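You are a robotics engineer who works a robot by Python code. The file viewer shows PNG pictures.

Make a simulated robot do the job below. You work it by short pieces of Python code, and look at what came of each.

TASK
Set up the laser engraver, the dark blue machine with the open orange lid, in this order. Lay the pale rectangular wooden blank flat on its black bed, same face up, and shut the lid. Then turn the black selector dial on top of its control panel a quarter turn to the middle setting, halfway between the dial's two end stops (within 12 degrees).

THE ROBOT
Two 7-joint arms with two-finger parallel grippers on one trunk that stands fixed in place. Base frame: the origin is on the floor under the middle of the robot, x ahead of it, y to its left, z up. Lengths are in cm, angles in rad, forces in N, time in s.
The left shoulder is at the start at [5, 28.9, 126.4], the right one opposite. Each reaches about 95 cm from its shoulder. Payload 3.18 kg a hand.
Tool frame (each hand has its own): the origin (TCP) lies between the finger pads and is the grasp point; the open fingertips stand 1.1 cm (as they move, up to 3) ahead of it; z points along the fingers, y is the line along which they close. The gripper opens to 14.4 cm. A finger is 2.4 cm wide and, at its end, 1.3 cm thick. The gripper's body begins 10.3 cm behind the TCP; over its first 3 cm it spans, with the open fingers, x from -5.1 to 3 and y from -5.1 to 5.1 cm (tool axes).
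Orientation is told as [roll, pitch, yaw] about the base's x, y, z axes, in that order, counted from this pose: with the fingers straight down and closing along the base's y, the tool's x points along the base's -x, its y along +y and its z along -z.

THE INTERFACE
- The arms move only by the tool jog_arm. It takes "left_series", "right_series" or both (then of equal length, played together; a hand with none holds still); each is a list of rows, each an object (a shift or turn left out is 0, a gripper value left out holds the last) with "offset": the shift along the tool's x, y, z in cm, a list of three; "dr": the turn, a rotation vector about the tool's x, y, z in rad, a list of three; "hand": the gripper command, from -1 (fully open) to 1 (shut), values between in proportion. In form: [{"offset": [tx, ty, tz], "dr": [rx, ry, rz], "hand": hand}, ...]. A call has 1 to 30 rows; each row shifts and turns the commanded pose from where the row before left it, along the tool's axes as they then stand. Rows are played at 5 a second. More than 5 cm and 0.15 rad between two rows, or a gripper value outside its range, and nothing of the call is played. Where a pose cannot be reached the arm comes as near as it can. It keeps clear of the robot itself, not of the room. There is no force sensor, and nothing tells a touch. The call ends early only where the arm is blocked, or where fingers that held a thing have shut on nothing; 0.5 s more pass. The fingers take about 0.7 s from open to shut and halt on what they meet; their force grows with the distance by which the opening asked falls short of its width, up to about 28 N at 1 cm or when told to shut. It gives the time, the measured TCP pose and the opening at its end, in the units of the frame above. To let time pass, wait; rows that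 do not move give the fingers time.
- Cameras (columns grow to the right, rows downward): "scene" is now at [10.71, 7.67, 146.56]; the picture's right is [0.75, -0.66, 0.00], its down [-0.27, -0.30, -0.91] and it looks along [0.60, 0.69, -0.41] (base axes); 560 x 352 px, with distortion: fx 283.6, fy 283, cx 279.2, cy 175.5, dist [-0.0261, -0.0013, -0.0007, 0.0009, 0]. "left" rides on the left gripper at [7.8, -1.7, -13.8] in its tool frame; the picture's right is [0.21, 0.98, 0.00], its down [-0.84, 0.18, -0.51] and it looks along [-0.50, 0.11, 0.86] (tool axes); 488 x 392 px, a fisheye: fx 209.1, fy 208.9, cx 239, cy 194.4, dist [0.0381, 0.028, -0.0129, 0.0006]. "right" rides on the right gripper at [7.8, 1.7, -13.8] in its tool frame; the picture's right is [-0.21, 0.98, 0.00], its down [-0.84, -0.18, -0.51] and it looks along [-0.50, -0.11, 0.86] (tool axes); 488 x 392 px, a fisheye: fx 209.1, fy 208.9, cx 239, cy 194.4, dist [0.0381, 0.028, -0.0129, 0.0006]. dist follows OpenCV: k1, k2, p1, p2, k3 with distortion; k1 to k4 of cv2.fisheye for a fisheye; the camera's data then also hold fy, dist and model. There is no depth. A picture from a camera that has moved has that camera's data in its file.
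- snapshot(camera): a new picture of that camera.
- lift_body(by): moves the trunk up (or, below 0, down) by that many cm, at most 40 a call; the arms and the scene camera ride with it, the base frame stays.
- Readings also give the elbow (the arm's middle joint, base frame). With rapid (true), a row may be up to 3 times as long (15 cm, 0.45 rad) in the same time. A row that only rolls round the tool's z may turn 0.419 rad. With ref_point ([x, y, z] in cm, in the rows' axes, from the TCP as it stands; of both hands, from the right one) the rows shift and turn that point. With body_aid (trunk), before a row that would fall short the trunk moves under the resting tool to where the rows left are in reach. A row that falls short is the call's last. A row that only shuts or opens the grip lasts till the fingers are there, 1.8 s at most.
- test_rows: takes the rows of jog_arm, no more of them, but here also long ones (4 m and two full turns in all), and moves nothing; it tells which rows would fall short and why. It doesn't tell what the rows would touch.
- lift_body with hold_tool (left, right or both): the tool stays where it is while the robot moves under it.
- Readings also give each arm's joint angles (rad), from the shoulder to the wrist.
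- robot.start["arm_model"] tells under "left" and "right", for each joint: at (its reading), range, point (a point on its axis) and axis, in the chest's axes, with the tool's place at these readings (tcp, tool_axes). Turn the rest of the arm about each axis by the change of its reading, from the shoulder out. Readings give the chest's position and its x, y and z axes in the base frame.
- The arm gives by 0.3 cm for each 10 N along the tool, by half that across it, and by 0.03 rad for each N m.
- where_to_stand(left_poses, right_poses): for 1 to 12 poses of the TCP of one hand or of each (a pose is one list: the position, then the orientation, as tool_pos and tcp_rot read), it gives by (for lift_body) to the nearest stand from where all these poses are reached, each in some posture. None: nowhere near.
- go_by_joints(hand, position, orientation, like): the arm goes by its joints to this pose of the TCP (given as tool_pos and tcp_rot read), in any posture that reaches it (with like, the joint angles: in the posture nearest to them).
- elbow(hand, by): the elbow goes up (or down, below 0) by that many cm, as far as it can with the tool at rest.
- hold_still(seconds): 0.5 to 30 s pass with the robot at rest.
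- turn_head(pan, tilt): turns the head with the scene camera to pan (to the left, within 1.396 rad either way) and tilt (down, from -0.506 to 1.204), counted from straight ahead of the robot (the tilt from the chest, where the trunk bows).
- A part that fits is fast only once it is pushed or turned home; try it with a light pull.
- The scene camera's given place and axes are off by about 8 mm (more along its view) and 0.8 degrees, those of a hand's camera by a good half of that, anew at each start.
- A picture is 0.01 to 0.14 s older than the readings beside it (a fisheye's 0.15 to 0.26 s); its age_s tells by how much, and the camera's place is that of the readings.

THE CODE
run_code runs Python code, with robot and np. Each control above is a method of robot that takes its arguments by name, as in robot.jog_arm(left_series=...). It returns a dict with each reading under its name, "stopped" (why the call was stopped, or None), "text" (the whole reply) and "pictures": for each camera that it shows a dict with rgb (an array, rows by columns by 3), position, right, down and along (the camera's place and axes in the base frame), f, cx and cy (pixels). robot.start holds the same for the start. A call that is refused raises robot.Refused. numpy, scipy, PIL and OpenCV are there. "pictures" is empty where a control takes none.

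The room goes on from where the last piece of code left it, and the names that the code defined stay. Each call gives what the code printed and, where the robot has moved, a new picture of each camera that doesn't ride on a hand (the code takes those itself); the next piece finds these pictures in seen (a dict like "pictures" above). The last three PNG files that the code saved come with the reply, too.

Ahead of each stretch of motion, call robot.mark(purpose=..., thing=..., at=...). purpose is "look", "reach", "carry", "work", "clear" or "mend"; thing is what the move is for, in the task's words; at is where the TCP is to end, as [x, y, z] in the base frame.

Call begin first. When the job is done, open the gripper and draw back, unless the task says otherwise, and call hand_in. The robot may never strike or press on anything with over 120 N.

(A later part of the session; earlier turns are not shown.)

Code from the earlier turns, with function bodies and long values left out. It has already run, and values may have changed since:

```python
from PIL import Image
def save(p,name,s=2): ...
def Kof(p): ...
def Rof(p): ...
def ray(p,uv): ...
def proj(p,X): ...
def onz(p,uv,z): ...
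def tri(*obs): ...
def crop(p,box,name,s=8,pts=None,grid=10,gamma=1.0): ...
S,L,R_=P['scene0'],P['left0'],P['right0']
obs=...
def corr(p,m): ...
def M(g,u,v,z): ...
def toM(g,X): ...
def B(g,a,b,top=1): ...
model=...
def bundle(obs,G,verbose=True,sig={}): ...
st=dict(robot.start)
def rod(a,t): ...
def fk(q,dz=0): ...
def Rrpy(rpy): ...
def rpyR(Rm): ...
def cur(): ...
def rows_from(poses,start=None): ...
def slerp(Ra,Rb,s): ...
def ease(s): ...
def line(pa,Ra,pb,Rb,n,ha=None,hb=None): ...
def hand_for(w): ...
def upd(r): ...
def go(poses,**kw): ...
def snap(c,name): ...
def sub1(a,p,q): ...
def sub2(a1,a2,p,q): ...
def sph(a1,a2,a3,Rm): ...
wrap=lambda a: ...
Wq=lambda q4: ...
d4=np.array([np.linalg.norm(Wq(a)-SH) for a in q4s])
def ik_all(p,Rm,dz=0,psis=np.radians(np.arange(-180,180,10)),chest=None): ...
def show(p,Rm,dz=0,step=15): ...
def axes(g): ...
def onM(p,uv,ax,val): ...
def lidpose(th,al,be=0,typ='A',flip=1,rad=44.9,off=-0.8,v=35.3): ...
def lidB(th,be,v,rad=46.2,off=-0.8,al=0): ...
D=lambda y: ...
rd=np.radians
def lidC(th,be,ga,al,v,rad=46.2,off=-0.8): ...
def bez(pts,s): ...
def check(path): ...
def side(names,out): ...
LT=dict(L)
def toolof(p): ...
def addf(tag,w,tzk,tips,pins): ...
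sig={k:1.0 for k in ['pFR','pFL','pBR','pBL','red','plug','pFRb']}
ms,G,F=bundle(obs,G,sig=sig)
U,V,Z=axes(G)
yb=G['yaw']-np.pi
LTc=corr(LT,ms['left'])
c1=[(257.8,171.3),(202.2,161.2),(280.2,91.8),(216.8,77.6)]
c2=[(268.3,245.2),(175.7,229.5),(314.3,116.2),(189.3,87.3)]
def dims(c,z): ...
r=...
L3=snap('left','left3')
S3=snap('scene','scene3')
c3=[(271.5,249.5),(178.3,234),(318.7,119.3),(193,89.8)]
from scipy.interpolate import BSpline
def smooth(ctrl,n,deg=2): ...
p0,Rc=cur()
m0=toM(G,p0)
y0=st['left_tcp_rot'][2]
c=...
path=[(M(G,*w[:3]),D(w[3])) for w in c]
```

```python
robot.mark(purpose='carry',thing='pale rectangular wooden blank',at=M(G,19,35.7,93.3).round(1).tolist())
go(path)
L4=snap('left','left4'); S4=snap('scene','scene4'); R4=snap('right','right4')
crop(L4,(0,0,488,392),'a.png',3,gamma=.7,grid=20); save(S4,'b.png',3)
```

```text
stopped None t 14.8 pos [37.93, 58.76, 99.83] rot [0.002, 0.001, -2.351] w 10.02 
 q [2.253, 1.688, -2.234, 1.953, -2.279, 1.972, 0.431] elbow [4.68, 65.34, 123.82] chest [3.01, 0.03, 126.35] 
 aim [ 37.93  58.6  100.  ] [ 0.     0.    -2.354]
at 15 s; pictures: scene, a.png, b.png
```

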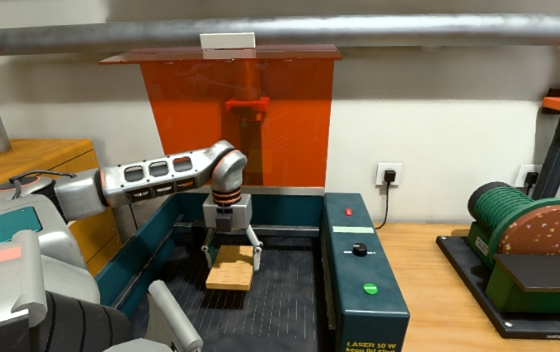

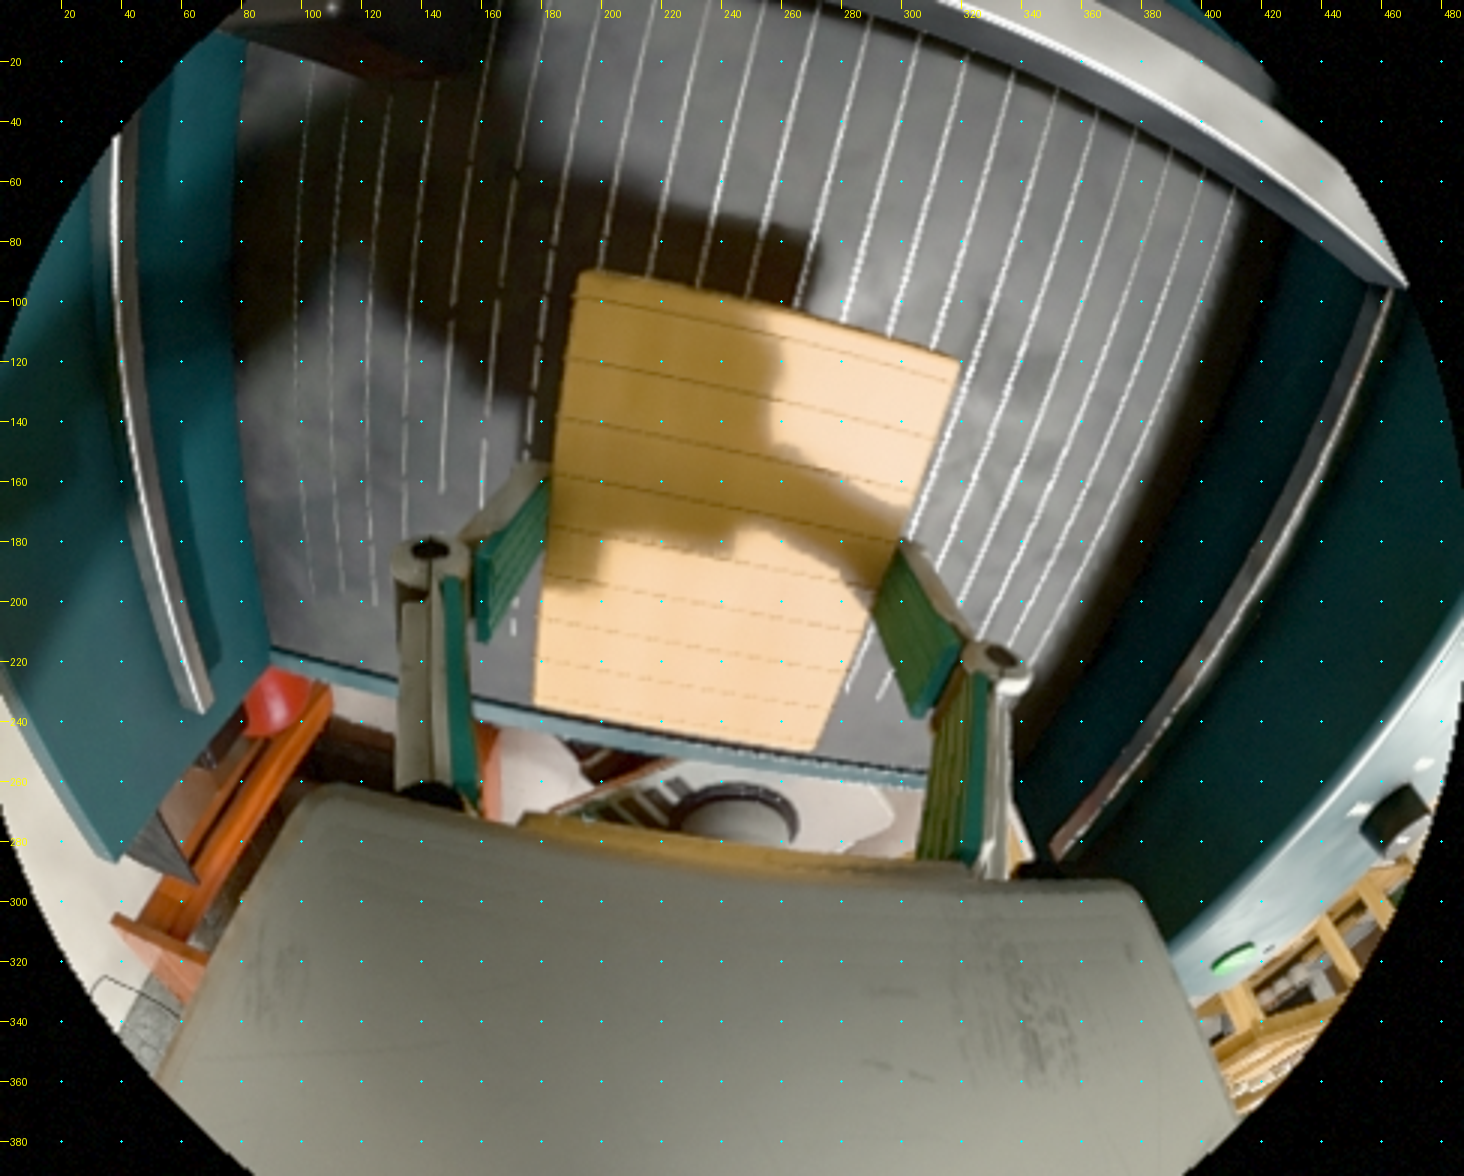

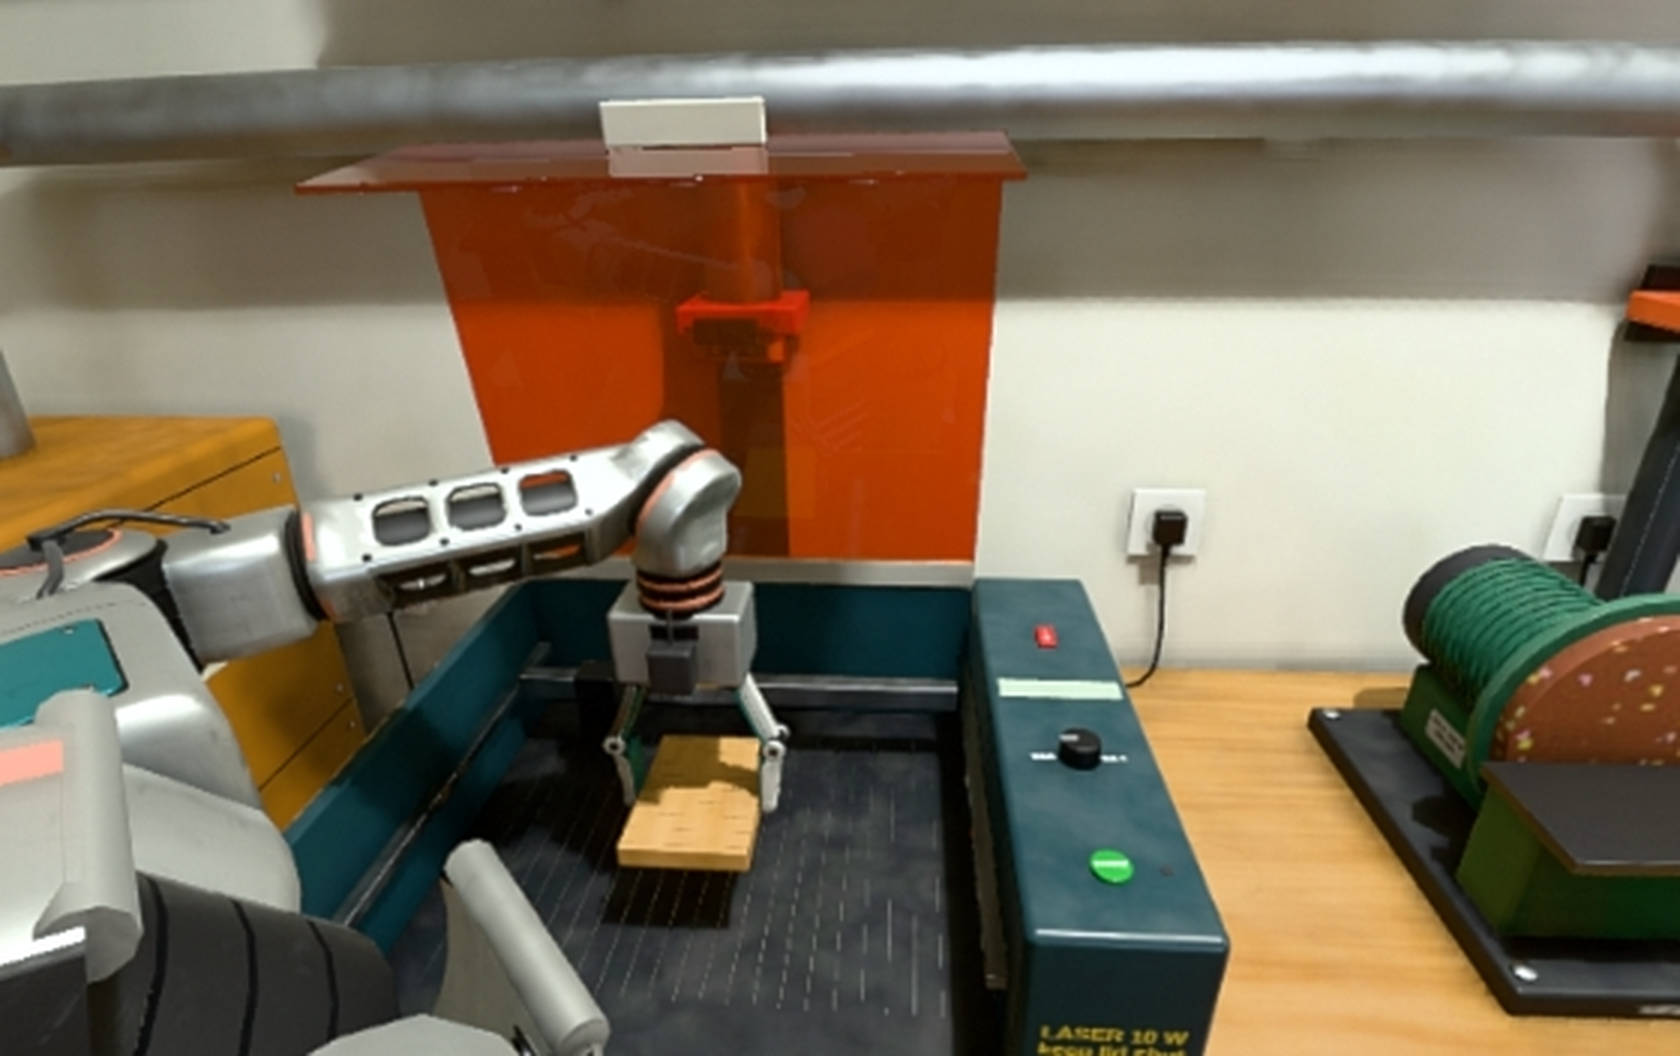

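```python
from scipy.ndimage import map_coordinates, gaussian_filter1d
from scipy.signal import find_peaks
def rect(p,us,vs,z):
    uu,vv=np.meshgrid(us,vs,indexing='ij'); Xs=M(G,0,0,z)+uu.reshape(-1,1)*U+vv.reshape(-1,1)*V
    px=proj(p,Xs); return np.stack([map_coordinates(p['rgb'][...,c].astype(float),[px[:,1],px[:,0]],order=3).reshape(uu.shape) for c in range(3)],-1)
Sc,Lc,L4c=corr(S,ms['scene']),corr(L,ms['left']),corr(L4,ms['left'])
print(toolof(L4)[0],fk(np.array(st['left_joint angles']))[0])
vs=np.arange(13,58,0.05)
for z in (88,89,90,91):
    for nm,p,us,vr in (('L4',L4c,np.arange(26,29,.1),(15,55)),('L0',Lc,np.arange(8,26,.1),(16,55)),('S',Sc,np.arange(14,30,.1),(15,45))):
        pr=rect(p,us,vs,z).mean((0,2)); pr=pr-gaussian_filter1d(pr,20); m=(vs>vr[0])&(vs<vr[1])
        per=np.arange(1.4,2.3,.001); a=np.array([np.sum(pr[m]*np.exp(2j*np.pi*(vs[m]-35)/T)) for T in per]); i=abs(a).argmax()
        print(z,nm,round(per[i],3),round(35+np.angle(a[i])/2/np.pi*per[i],2))
print('line ends',toM(G,tri((L4c,(292,233)),(Sc,(273,334)))[0]))
for z in (88,89,90,91): print(z,onM(L4c,(292,233),2,z),onM(L4c,(171,211),2,z),onM(L4c,(104,197.5),2,z),onM(Sc,(243,333),2,z),onM(Lc,(275,96.5),2,z))
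print(tri((L4c,(410.3,319)),(Sc,(370,287.6)),(Lc,(234.4,125))),F['green'],proj(L4c,F['green']))
crop(S4,(190,230,275,310),'a.png',10)
```

```text
[38.085 58.445 99.899] [37.88  58.702 99.846]
88 L4 2.026 35.55
88 L0 2.021 35.86
88 S 2.026 35.9
89 L4 1.949 35.6
89 L0 1.996 35.58
89 S 1.991 35.61
90 L4 1.875 35.65
90 L0 1.97 35.3
90 S 1.956 35.33
91 L4 1.797 35.71
91 L0 1.946 35.03
91 S 1.921 35.05
line ends [ 6.586 24.296 88.814]
88 [ 6.046 23.457 88.   ] [ 6.121 43.626 88.   ] [ 5.906 55.751 88.   ] [ 6.793 31.563 88.   ] [ 6.433 21.939 88.   ]
89 [ 6.821 23.972 89.   ] [ 6.893 43.373 89.   ] [ 6.686 55.037 89.   ] [ 6.047 31.352 89.   ] [ 6.297 21.837 89.   ]
90 [ 7.595 24.487 90.   ] [ 7.664 43.121 90.   ] [ 7.466 54.324 90.   ] [ 5.301 31.141 90.   ] [ 6.162 21.734 90.   ]
91 [ 8.37  25.002 91.   ] [ 8.436 42.869 91.   ] [ 8.246 53.61  91.   ] [ 4.555 30.93  91.   ] [ 6.027 21.632 91.   ]
(array([ 49.719,  28.108, 104.604]), array([0.168, 0.175, 0.049])) [ 49.629  28.05  104.982] [[411.814 321.787]]
at 15 s; pictures: a.png
```

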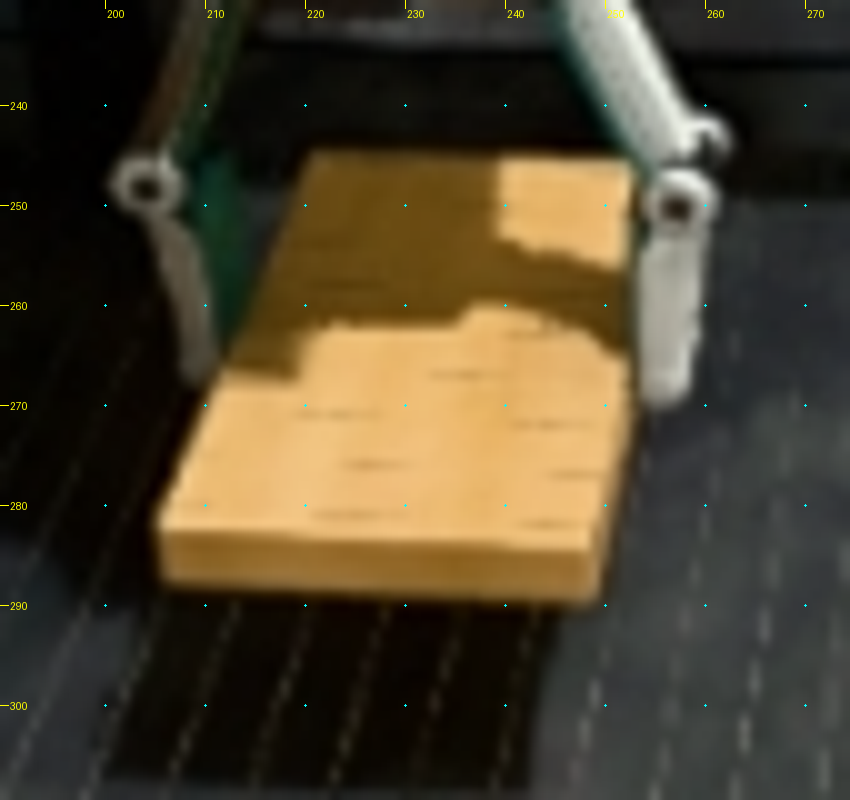

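```python
S4c=corr(S4,ms['scene']); p0,Rc=cur()
un=toM(G,p0+Rc@[-7.36,0,1.8])[0]
a=[onM(S4c,uv,0,un) for uv in ((228,283.3),(228.5,288.9))]; print(a, a[0][2]-a[1][2])
thick=a[0][2]-a[1][2]
zrel=99.85-11.55+1.8+thick; print(zrel)
path=line(p0,Rc,M(G,19,35.6,zrel),D(yb),6)
if 91.3<zrel<92.2 and check(path):
    go(path)
    L5=snap('left','left5'); S5=snap('scene','scene5')
    crop(L5,(120,40,380,290),'a.png',4,c3,gamma=.7); crop(S5,(190,245,280,330),'b.png',10,gamma=.7)
    L5c=corr(L5,ms['left']); tp=toolof(L5)[0]; print(tp)
    for z in (88,88.5):
        pr=rect(L5c,np.arange(28,31,.1),vs,z).mean((0,2)); pr=pr-gaussian_filter1d(pr,20); m=(vs>20)&(vs<45)
        a=np.array([np.sum(pr[m]*np.exp(2j*np.pi*(vs[m]-35)/T)) for T in per]); print(z,per[abs(a).argmax()])
```

```text
[array([11.251, 35.124, 98.397]), array([11.251, 35.164, 96.698])] 1.6995665182484458
91.79956651824844
6 rows; max step 1.6377669885566215 0.0007621043760758546
every row is in reach
stopped None t 16.4 pos [38.11, 58.85, 91.94] rot [0.002, 0.003, -2.351] w 10.02 
 q [2.004, 1.639, -2.244, 1.911, -2.162, 1.614, 0.6] elbow [5.77, 65.34, 124.61] chest [2.98, -0.01, 126.35] 
 aim [38.22 59.03 91.8 ] [ 0.     0.    -2.354]
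[38.114 58.62  91.976]
88 2.0869999999999242
88.5 2.03299999999993
at 16 s; pictures: scene, a.png, b.png
```

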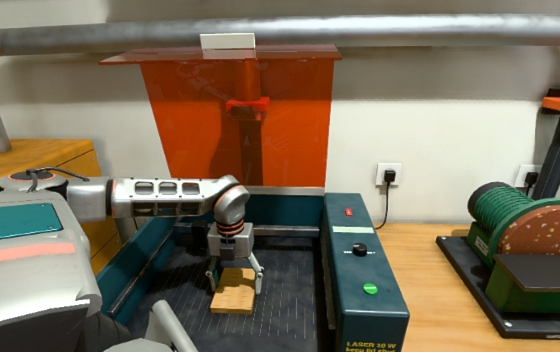

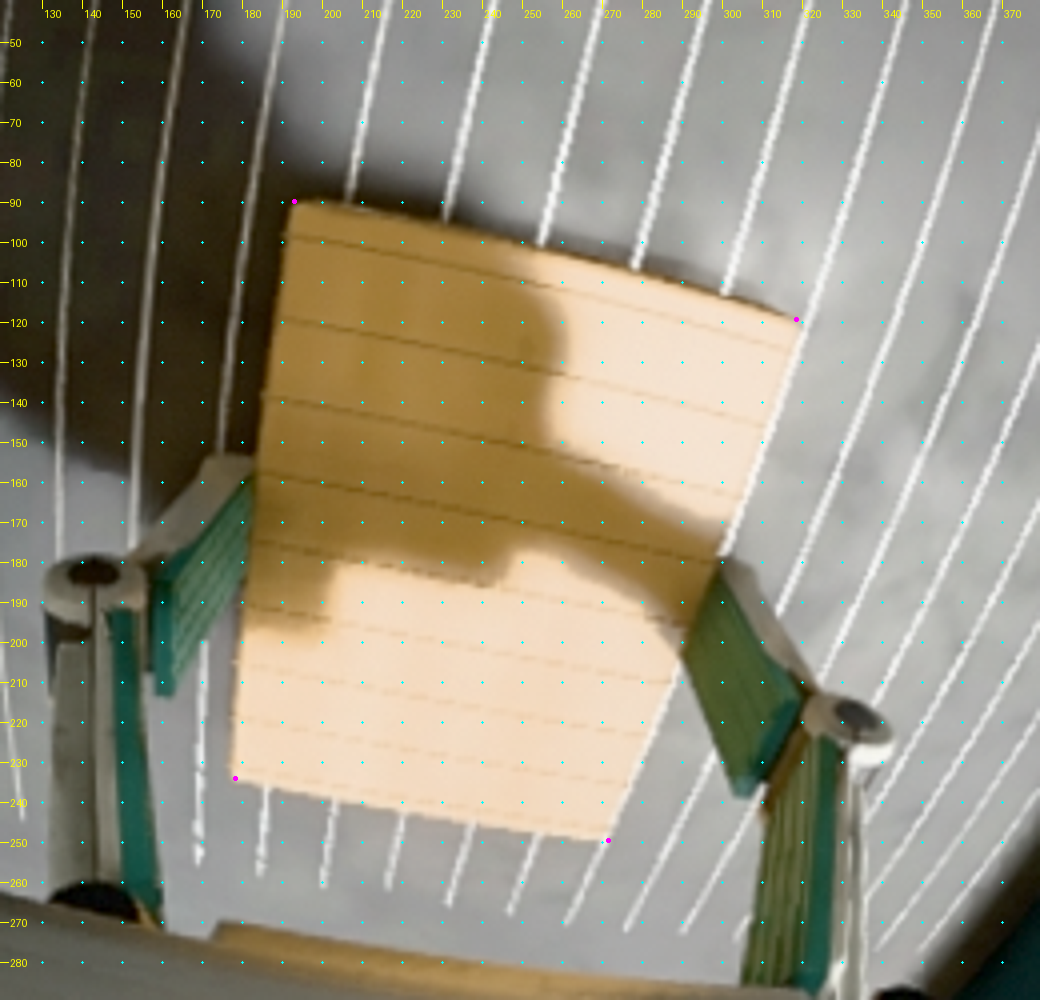

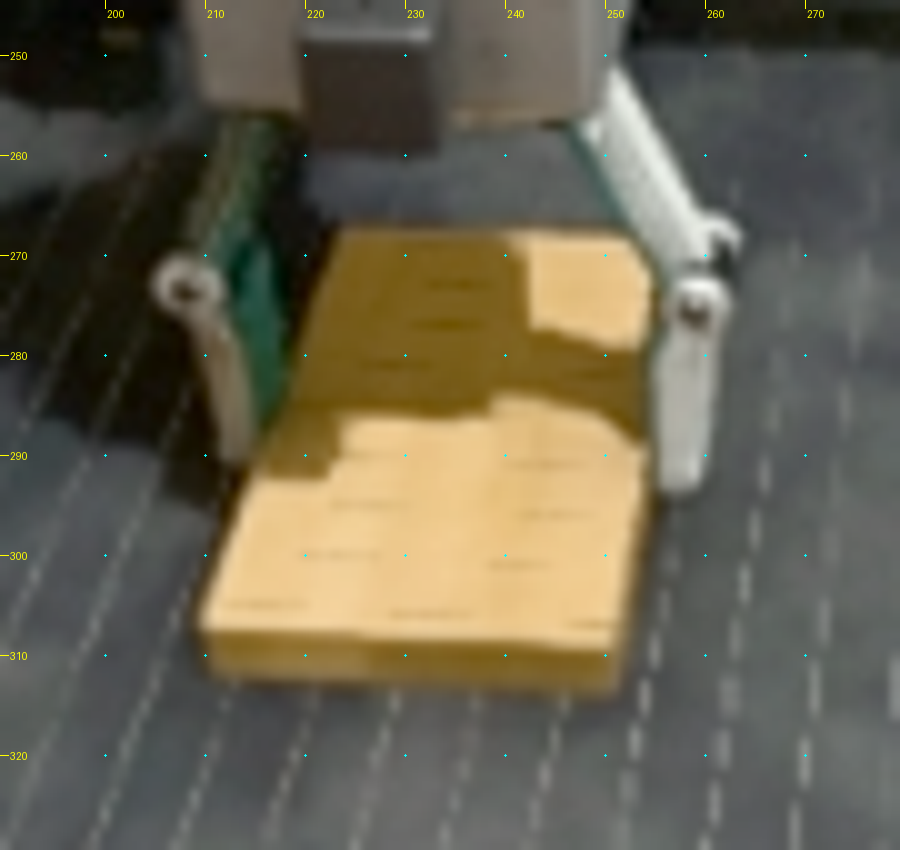

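```python
crop(S5,(90,25,220,75),'t1.jpg',10); crop(S5,(220,25,350,75),'t2.jpg',10)
a,b=Image.open('t1.jpg'),Image.open('t2.jpg'); im=Image.new('RGB',(1300,1000)); im.paste(a,(0,0)); im.paste(b,(0,500)); im.save('a.png')
crop(L,(400,190,488,280),'b.png',11)
```

```text
at 16 s; pictures: a.png, b.png
```

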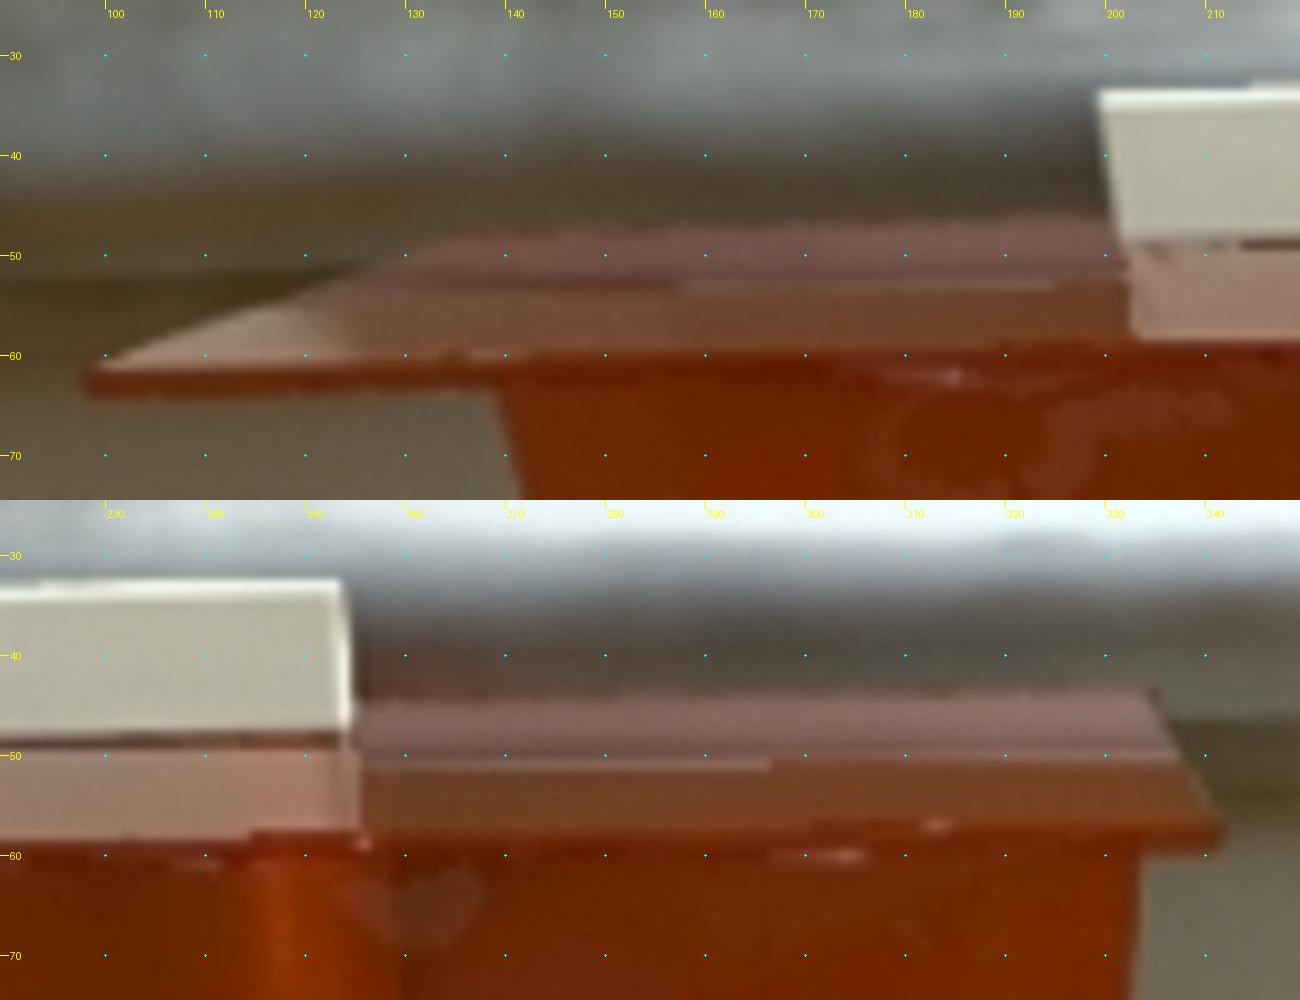

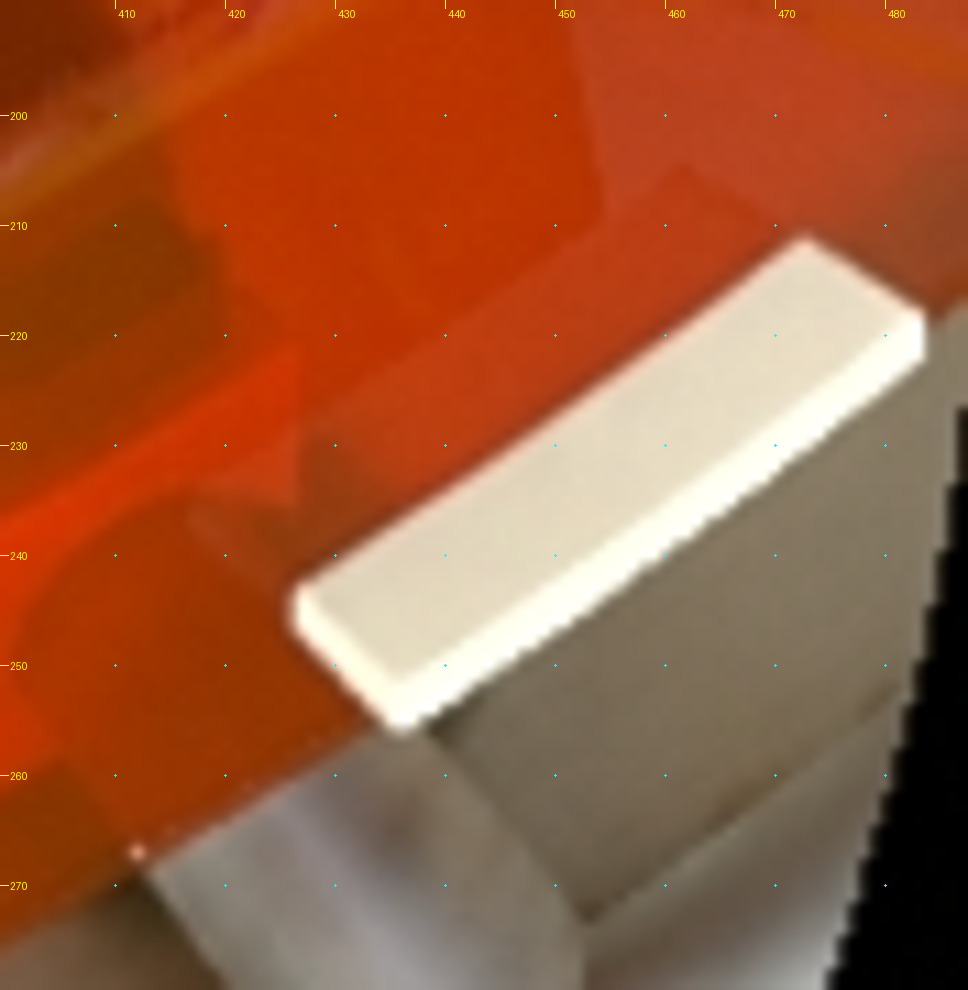

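```python
G.update(cu=36.5,cz=148.3,th0=1.38,Ls=16.,v0=11.8,v1=59.8,hn=5.,ht=1.2,hp=3.,hv0=29.8,hv1=41.8,rb=-40.5,n1=25.,n2=30.,n3=43.,n4=40.,n5=-25.,n6=-20.)
def LP(g,r,n,v):
    t=g['th0']; return M(g,g['cu']-r*np.cos(t)+n*np.sin(t),v,g['cz']+r*np.sin(t)+n*np.cos(t))
def addm(k,f,o,s=0.5): model[k]=f; obs[k]=o; sig[k]=s
addm('h_tr',lambda g:LP(g,g['hp'],-g['hn'],g['hv0']),[(S,(252.7,33.2)),(L,(435.7,251.7))])
addm('h_tl',lambda g:LP(g,g['hp'],-g['hn'],g['hv1']),[(S,(199.4,34.4)),(L,(483.5,218))])
addm('h_br',lambda g:LP(g,0,-g['hn'],g['hv0']),[(S,(253.7,47.5)),(L,(426.2,243.2))])
addm('h_bl',lambda g:LP(g,0,-g['hn'],g['hv1']),[(S,(201.5,48.7)),(L,(472.5,211))])
addm('h_tr2',lambda g:LP(g,g['hp'],-g['hn']+g['ht'],g['hv0']),[(L,(436,256.3))])
addm('h_tl2',lambda g:LP(g,g['hp'],-g['hn']+g['ht'],g['hv1']),[(L,(483.5,222))])
addm('skirt_r',lambda g:LP(g,0,-g['Ls'],g['v0']),[(S,(342,56.8)),(L,(317.7,245.3))])
addm('skirt_l',lambda g:LP(g,0,-g['Ls'],g['v1']),[(S,(97.8,61.3))])
addm('top_r',lambda g:LP(g,0,0,g['v0']),[(S,(334.8,43.3))])
addm('top_l',lambda g:LP(g,0,0,g['v1']),[(S,(135,48.2))],1)
addm('hinge_l',lambda g:LP(g,g['rb'],-.5,g['v1']),obs['hinge_l'],.8)
addm('hinge_r',lambda g:LP(g,g['rb'],-.5,g['v0']),obs['hinge_r'],.8)
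addm('e1',lambda g:LP(g,0,0,g['n1']),[(L,(400,275.5))],1)
addm('e2',lambda g:LP(g,0,0,g['n2']),[(L,(430,258))])
addm('e3',lambda g:LP(g,0,0,g['n3']),[(L,(486,217.7))],1)
addm('e4',lambda g:LP(g,-.5,-g['Ls'],g['n4']),[(L,(461,160.5))],1)
addm('e5',lambda g:LP(g,g['n5'],-.5,g['v1']),[(L,(461,160.5))],1)
addm('e6',lambda g:LP(g,g['n6'],-.5,g['v1']),[(S,(148.7,100))],1)
obs['green'].append((L4,(410.3,319))); sig['green']=1.
addm('lwall',lambda g:M(g,g['lu'],g['lv'],g['lz']),[(L4,(39,287.5)),(L,(380,27))],1); G.update(lu=0,lv=61,lz=104.)
tp4,tR4=toolof(L4)
for sy,uv in ((-1,(204.2,248.2)),(1,(257.3,250.1))):
    addm('spin4%d'%sy,lambda g,sy=sy:tp4+tR4@np.array([-g['px'],sy*6.43,-3.45]),[(S,uv)],.8)
import io,contextlib
buf=io.StringIO()
with contextlib.redirect_stdout(buf): ms,G,F=bundle(obs,G,sig=sig)
for l in buf.getvalue().split('\n'):
    if not l.startswith(('tip','pin','blank')): print(l.replace('np.float64',''))
U,V,Z=axes(G)
```

```text
green [ 49.72  28.17 104.66] M [  5.25   5.67 104.66] [[-0.5, 0.5], [0.4, -0.0], [-0.9, -0.1], [0.9, 0.4]]
red [ 69.28  47.74 105.41] M [ 32.91   5.7  105.41] [[0.2, 0.1], [0.3, -0.0], [0.3, 0.1], [0.1, 0.0]]
dialtop [ 57.3   35.85 106.43] M [ 16.03   5.76 106.43] [[0.0, 0.0], [0.1, -0.2], [0.2, 0.2], [0.1, -0.0]]
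pFR [ 50.02  20.45 104.39] M [  0.     0.   104.39] [[0.1, 0.2], [-0.1, 0.2], [0.0, -0.3]]
pFL [ 41.92  28.56 104.39] M [  0.    11.46 104.39] [[0.2, -0.1], [0.5, -0.2], [0.9, 0.1]]
pBR [ 82.65  53.04 104.39] M [ 46.12   0.   104.39] [[0.5, 0.6], [0.2, -0.1], [0.2, 0.1]]
pBL [ 74.55  61.15 104.39] M [ 46.12  11.46 104.39] [[0.1, 0.0], [0.4, -0.3], [-0.9, 1.2]]
pFRb [50.02 20.45 85.91] M [ 0.    0.   85.91] [[-0.4, -0.1], [-0.3, 0.2]]
h_tr [ 50.7   63.55 150.25] M [ 30.94  30.02 150.25] [[0.1, -0.0], [0.2, 0.6]]
h_tl [ 42.26  72.   150.25] M [ 30.94  41.96 150.25] [[-0.2, 0.2], [-0.0, -0.1]]
h_br [ 51.06  63.92 147.39] M [ 31.46  30.02 147.39] [[0.1, 0.0], [0.1, -0.3]]
h_bl [ 42.63  72.37 147.39] M [ 31.46  41.96 147.39] [[-0.0, -0.0], [-0.0, -0.1]]
skirt_r [ 55.94  43.27 145.36] M [ 20.32  11.96 145.36] [[-0.0, -0.1], [-0.3, 0.5]]
hinge_l [ 37.85  92.87 108.  ] M [ 42.56  59.84 108.  ] [[-0.0, -0.3], [-0.1, 0.4]]
hinge_r [ 71.68  58.99 108.  ] M [ 42.56  11.96 108.  ] [[-0.2, 0.5], [0.4, 0.2]]
screw [101.41  31.7   89.59] M [ 44.31 -28.36  89.59] [[0.0, -0.0], [0.0, -0.0]]
led [ 52.13  25.59 104.63] M [  5.13   2.15 104.63] [[-0.0, -0.1], [0.0, -0.1], [-0.1, 0.1]]
plug [ 99.1   52.38 106.2 ] M [ 57.29 -12.09 106.2 ] [[0.0, 0.2], [0.0, -0.1], [0.2, 0.2]]
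screw2 [78.73  8.33 88.8 ] M [ 11.75 -28.86  88.8 ] [[-0.4, 0.1], [0.2, -0.0], [-0.4, -0.0]]
tab1 [ 77.97   8.2  100.67] M [ 11.12 -28.42 100.67] [[0.5, -0.3], [-0.3, -0.1]]
tab2 [ 85.72  15.94 100.67] M [ 22.08 -28.42 100.67] [[0.0, -0.0], [-0.0, -0.0]]
lcd_br [ 68.09  39.45 104.82] M [ 26.21   0.68 104.82] [[0.6, 0.1], [-0.1, -0.7], [-0.3, -0.1], [-0.2, -0.2]]
lcd_fr [ 66.36  37.74 104.83] M [ 23.78   0.69 104.83] [[0.2, -0.0], [0.1, -0.1], [-0.0, -0.0], [0.1, -0.2]]
lcd_bl [ 60.96  46.63 104.8 ] M [ 26.23  10.79 104.8 ] [[0.1, 0.3], [-0.3, -0.3], [-0.3, -0.1]]
lcd_fl [ 59.18  44.88 104.81] M [ 23.75  10.82 104.81] [[-0.1, 0.0], [-0.2, -0.1], [-0.1, -0.0]]
spin-1 [ 67.11  30.93 110.32] M [ 19.5   -4.66 110.32] [[0.3, 0.3]]
spin1 [ 70.33  15.97 110.29] M [ 11.2  -17.52 110.29] [[-0.2, -0.1]]
h_tr2 [ 51.39  64.25 150.43] M [ 31.92  30.02 150.43] [[0.0, -0.1]]
h_tl2 [ 42.96  72.69 150.43] M [ 31.92  41.96 150.43] [[-0.2, 0.1]]
skirt_l [ 22.11  77.15 145.36] M [ 20.32  59.84 145.36] [[-0.4, 0.1]]
top_r [ 66.87  54.18 148.17] M [ 35.75  11.96 148.17] [[-0.6, -0.3]]
top_l [ 33.03  88.06 148.17] M [ 35.75  59.84 148.17] [[1.0, -0.9]]
e1 [ 58.62  62.43 148.17] M [ 35.75  23.63 148.17] [[-0.2, -0.5]]
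e2 [ 53.74  67.32 148.17] M [ 35.75  30.54 148.17] [[-0.3, -0.5]]
e3 [ 42.62  78.46 148.17] M [ 35.75  46.28 148.17] [[-0.2, -0.3]]
e4 [ 35.93  63.43 144.87] M [ 20.41  40.37 144.87] [[-0.2, -0.3]]
e5 [ 35.22  90.24 128.42] M [ 38.84  59.84 128.42] [[-0.2, 0.5]]
e6 [ 34.34  89.36 135.26] M [ 37.6   59.84 135.26] [[0.6, -0.2]]
lwall [  7.11  62.46 103.94] M [ -0.67  60.05 103.94] [[-1.0, 0.0], [-4.2, 0.0]]
spin4-1 [ 32.62  62.07 103.34] M [ 17.1   41.75 103.34] [[0.7, -0.2]]
spin41 [ 41.75  53.02 103.36] M [ 17.17  28.89 103.36] [[0.7, -0.2]]
{'scene': array([ 0.012, -0.014,  0.009, -0.495,  0.533,  0.377]), 'left': array([ 0.005, -0.002, -0.008,  0.072,  0.199, -0.612]), 'right': array([-0.007, -0.01 ,  0.005, -0.213,  0.264,  0.351])}
{'ox': ((50.021), (0.148)), 'oy': ((20.449), (0.107)), 'yaw': ((0.785), (0.003)), 'zt': ((85.914), (0.185)), 'zp': ((104.386), (0.204)), 'D': ((46.117), (0.322)), 'W': ((11.464), (0.16)), 'du': ((16.031), (0.146)), 'dv': ((5.757), (0.129)), 'dz': ((106.435), (0.094)), 'bx': ((70.87), (0.046)), 'by': ((24.307), (0.038)), 'byaw': ((0.214), (0.004)), 'bl': ((13.868), (0.083)), 'bw': ((9.807), (0.072)), 'bt': ((1.441), (0.167)), 'tx': ((1.166), (0.036)), 'tz1': ((1.815), (0.028)), 'px': ((1.275), (0.071)), 'py': ((1.407), (0.063)), 'pz': ((-6.042), (0.101)), 'cu': ((35.753), (0.293)), 'cz': ((148.173), (0.116)), 'th0': ((1.391), (0.007)), 'Ls': ((15.692), (0.222)), 'v0': ((11.961), (0.132)), 'v1': ((59.843), (0.247)), 'hn': ((4.367), (0.172)), 'ht': ((1.002), (0.113)), 'hp': ((2.905), (0.067)), 'hv0': ((30.022), (0.153)), 'hv1': ((41.957), (0.187)), 'rb': ((-40.744), (0.305)), 'n1': ((23.628), (0.243)), 'n2': ((30.539), (0.195)), 'n3': ((46.281), (0.351)), 'n4': ((40.367), (0.293)), 'n5': ((-19.99), (0.419)), 'n6': ((-13.031), (0.284)), 'lu':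 ((-0.674), (0.359)), 'lv': ((60.049), (0.312)), 'lz': ((103.943), (0.218))}
at 16 s; pictures: none, as the robot has not moved
```

```python
robot.mark(purpose='look',thing='orange lid',at=st['left_tool_pos'])
r=robot.turn_head(pan=0.92,tilt=0.0); upd(r)
S6=snap('scene','scene6'); crop(S6,(0,0,560,352),'a.png',3,grid=20)
print({k:v for k,v in S6.items() if k in('position','right','down','along')})
```

```text
{'position': array([ 10.07,   7.96, 150.88]), 'right': array([ 0.794, -0.607,  0.   ]), 'down': array([ 0.,  0., -1.]), 'along': array([0.607, 0.794, 0.   ])}
at 18 s; pictures: scene, a.png
```

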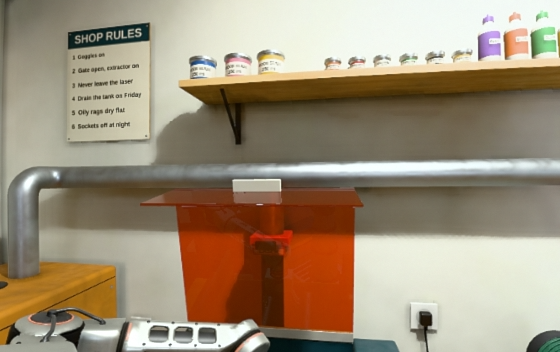

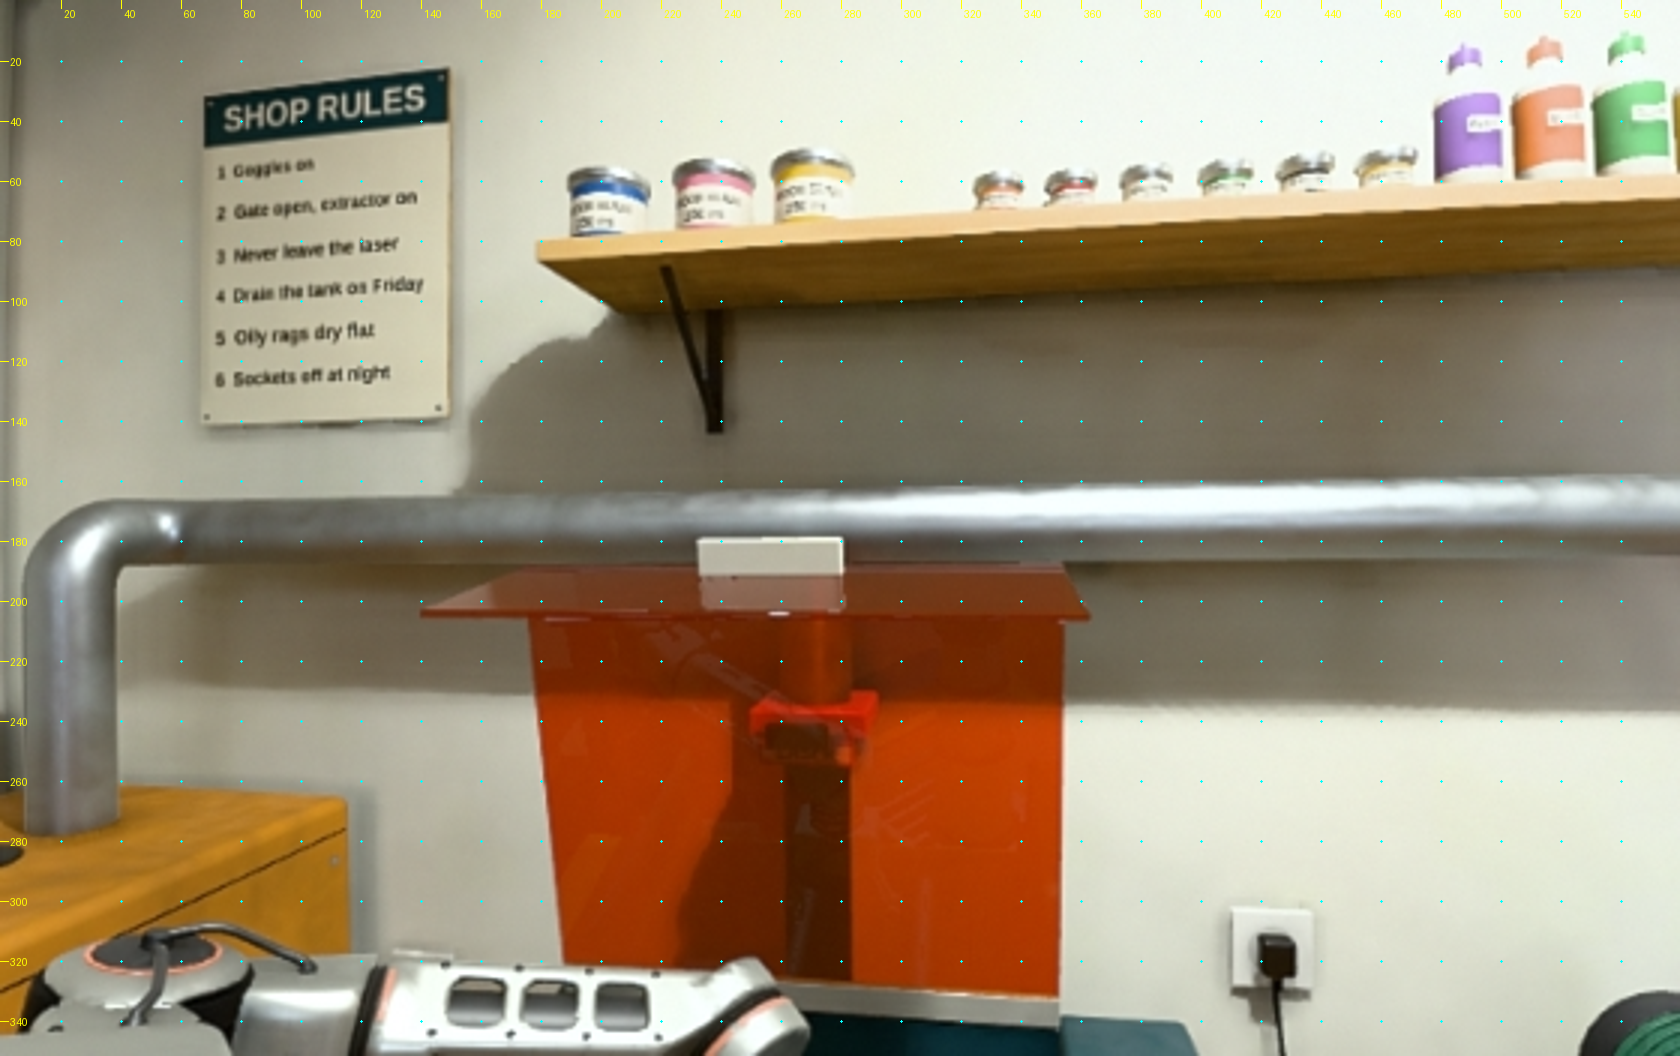

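```python
S6c=corr(S6,ms['scene']); Sc=corr(S,ms['scene']); Lc=corr(L,ms['left']); LTc=corr(LT,ms['left'])
print('bench back edge',onM(Sc,(420,223),2,G['zt']))
for uw in (58,61):
    b=onM(S6c,(260,102),0,uw); print(b,onM(S6c,(260,82),2,b[2]),onM(S6c,(179,86.5),2,b[2]))
print(proj(S6c,[model[k](G) for k in ('h_tr','h_tl','skirt_r','skirt_l')]))
hu,hz=43.1,104.8; th0=G['th0']
def rn(th): return -np.cos(th)*U+np.sin(th)*Z, np.sin(th)*U+np.cos(th)*Z
r_,n_=rn(th0); hv=(G['hv0']+G['hv1'])/2
tb=LP(G,0,-G['hn']+G['ht']/2,hv)-M(G,hu,hv,hz); Rs,No=tb@r_,tb@n_; print(Rs,No,hv)
def Rp(pit):
    z=np.cos(pit)*U-np.sin(pit)*Z; return np.array([np.cross(-V,z),-V,z]).T
def lidT(th,r,n): a,b=rn(th); return M(G,hu,hv,hz)+(Rs+r)*a+(No+n)*b
pg=lidT(th0,2.65,-.12); mg=toM(G,pg); print(pg,mg)
p0,Rc=cur(); m0=toM(G,p0)
c=smooth([[*m0,90],[m0[0],m0[1],102,90],[12,36,116,92],[10.5,36,135,84],[11,36,151,76],[20,36,153.5,72],[mg[0]-2.5,hv,mg[2]+2.8,72]],25)
path=[(p0,Rc,hand_for(12)),(p0,Rc,hand_for(13.5))]+[(M(G,*w[:3]),Rp(rd(w[3])),-1) for w in c]
sk=np.array([20.3,145.1])
for p,Rm,_ in path[2::2]:
    cam=toM(G,p+Rm@LT['position']); wr=toM(G,p-25.1*Rm[:,2]); so=[x for x in ik_all(p,Rm) if x[1][5]>0 and 0<x[0]<rd(170)]
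    print(toM(G,p).round(1),'cam',cam.round(1),'wrist',wr.round(1),sorted(set(int(round(np.degrees(x[0]))) for x in so)))
check(path)
```

```text
bench back edge [ 58.706 -26.748  85.914]
[ 58.     40.437 176.782] [ 38.322  36.147 176.782] [ 37.795  59.505 176.782]
[ 61.     41.086 177.619] [ 40.699  36.66  177.619] [ 40.155  60.758 177.619]
[[279.047 179.216]
 [231.427 179.596]
 [362.76  203.566]
 [138.969 202.388]]
43.98780382615369 -3.3219826454071586 35.989868399914904
[ 46.777  68.072 150.066] [ 31.357  35.99  150.066]
Traceback (most recent call last):
  File "code25", line 20, in <module>
    cam=toM(G,p+Rm@LT['position']); wr=toM(G,p-25.1*Rm[:,2]); so=[x for x in ik_all(p,Rm) if x[1][5]>0 and 0<x[0]<rd(170)]
                                                                             ~~~~~~^^^^^^
  File "code6", line 28, in ik_all
    q4=np.interp(-d,-d4[im:],q4s[im:]); n0=Wq(q4)-SH; n0/=np.linalg.norm(n0); e0=JP[3]-SH; e0=e0-n0*(n0@e0); e0/=np.linalg.norm(e0)
                     ~~^^^^^
TypeError: slice indices must be integers or None or have an __index__ method
at 18 s; pictures: none, as the robot has not moved
```

```python
im=int(d4.argmax())
for p,Rm,_ in path[2::2]:
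    cam=toM(G,p+Rm@LT['position']); wr=toM(G,p-25.1*Rm[:,2]); so=[x for x in ik_all(p,Rm) if x[1][5]>0 and 0<x[0]<rd(170)]
    print(toM(G,p).round(1),'cam',cam.round(1),'wrist',wr.round(1),sorted(set(int(round(np.degrees(x[0]))) for x in so)))
check(path)
```

```text
[18.6 35.6 93.7] cam [ 26.4  37.3 107.5] wrist [ 18.7  35.6 118.8] [70, 80, 90, 100, 110, 120, 130, 140, 150, 160]
[18.3 35.6 98.1] cam [ 26.2  37.3 111.9] wrist [ 18.4  35.6 123.2] [70, 80, 90, 100, 110, 120, 130, 140, 150, 160]
[ 17.3  35.7 103.5] cam [ 25.2  37.4 117.2] wrist [ 17.5  35.7 128.6] [70, 80, 90, 100, 110, 120, 130, 140, 150, 160]
[ 15.1  35.8 109.5] cam [ 23.2  37.5 123.2] wrist [ 15.6  35.8 134.6] [70, 80, 90, 100, 110, 120, 130, 140, 150]
[ 12.8  35.9 116.2] cam [ 20.8  37.6 129.8] wrist [ 13.1  35.9 141.3] [70, 80, 90, 100, 110, 120, 130, 140]
[ 11.4  36.  123.5] cam [ 18.9  37.7 137.5] wrist [ 10.9  36.  148.6] [80, 90, 100, 110, 120, 130]
[ 10.9  36.  131.2] cam [ 17.6  37.7 145.5] wrist [  8.9  36.  156.2] [80, 90, 100, 110, 120]
[ 10.7  36.  138.7] cam [ 16.5  37.7 153.5] wrist [  7.2  36.  163.6] [90, 100, 110, 120]
[ 11.  36. 146.] cam [ 15.9  37.7 161.1] wrist [  6.   36.  170.6] [100, 110]
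[ 14.3  36.  151.7] cam [ 18.1  37.7 167.1] wrist [  7.6  36.  175.9] [100, 110]
[ 20.1  36.  153. ] cam [ 23.4  37.7 168.5] wrist [ 12.6  36.  176.9] [100, 110]
[ 25.1  36.  153.1] cam [ 28.3  37.7 168.6] wrist [ 17.4  36.  176.9] [100, 110, 120]
[ 28.9  36.  152.9] cam [ 32.   37.7 168.4] wrist [ 21.1  36.  176.7] [90, 100, 110, 120]
27 rows; max step 3.834578253817506 0.0337525567230803
every row is in reach
at 18 s; pictures: scene
```

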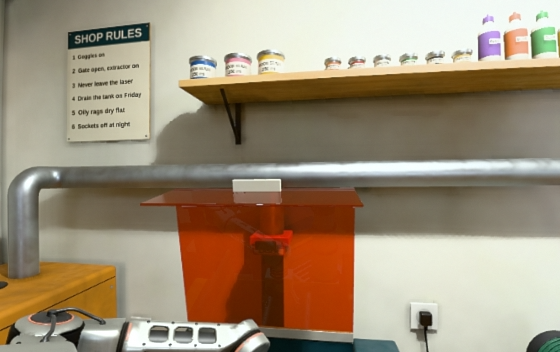

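```python
p0,Rc=cur(); m0=toM(G,p0)
p1=M(G,m0[0]-1,m0[1],100)
rel=[(p0,Rc,hand_for(12)),(p0,Rc,hand_for(13))]+line(p0,Rc,p1,Rp(rd(90)),4,hand_for(13.5),-1)
c=smooth([[m0[0]-1,m0[1],100,90],[9.5,36,114,92],[8,36,134,85],[9,36,150.5,79],[20,36,153.5,73],[mg[0]-2.5,hv,mg[2]+2.5,72]],22)
up=[(M(G,*w[:3]),Rp(rd(w[3])),-1) for w in c]
print(min(np.hypot(*(toM(G,p+Rm@LT['position'])[[0,2]]-sk)) for p,Rm,_ in up), min(np.hypot(*(toM(G,p+Rm@[1.2,0,1.1])[[0,2]]-sk)) for p,Rm,_ in up))
if check(rel+up):
    robot.mark(purpose='clear',thing='pale rectangular wooden blank',at=p1.round(1).tolist())
    r=go(rel); L6=snap('left','left6'); save(L6,'a.png',2)
    if r['stopped'] is None:
        robot.mark(purpose='reach',thing='orange lid',at=pg.round(1).tolist())
        go(up)
        L7=snap('left','left7'); S7=snap('scene','scene7')
        hp_=[LP(G,a,-G['hn']+b,v) for a in (0,G['hp']) for b in (0,G['ht']) for v in (G['hv0'],G['hv1'])]
        crop(L7,(80,60,400,300),'b.png',4,proj(corr(L7,ms['left']),hp_)); crop(S7,(190,100,330,220),'c.png',8)
```

```text
5.0875743186134335 6.996379823539934
28 rows; max step 4.017899010499346 0.03503679925965874
every row is in reach
stopped None t 19.6 pos [37.32, 58.09, 99.85] rot [-0.003, -0.001, -2.363] w 14.17 
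 q [2.03, 1.682, -2.033, 1.981, -2.246, 1.934, 0.461] elbow [4.48, 65.39, 124.83] chest [3.01, 0.02, 126.34] 
 aim [ 37.37  58.12 100.  ] [ 0.     0.    -2.357]
stopped None t 25.9 pos [44.99, 66.5, 152.64] rot [-0.003, 0.308, -2.358] w 14.17 
 q [-0.298, 2.574, 0.22, 0.576, -1.813, 2.435, -0.646] elbow [16.92, 47.72, 155.31] chest [3.06, -0.02, 126.44] 
 aim [ 45.01  66.31 152.57] [-0.     0.314 -2.357]
at 26 s; pictures: scene, a.png, b.png, c.png
```

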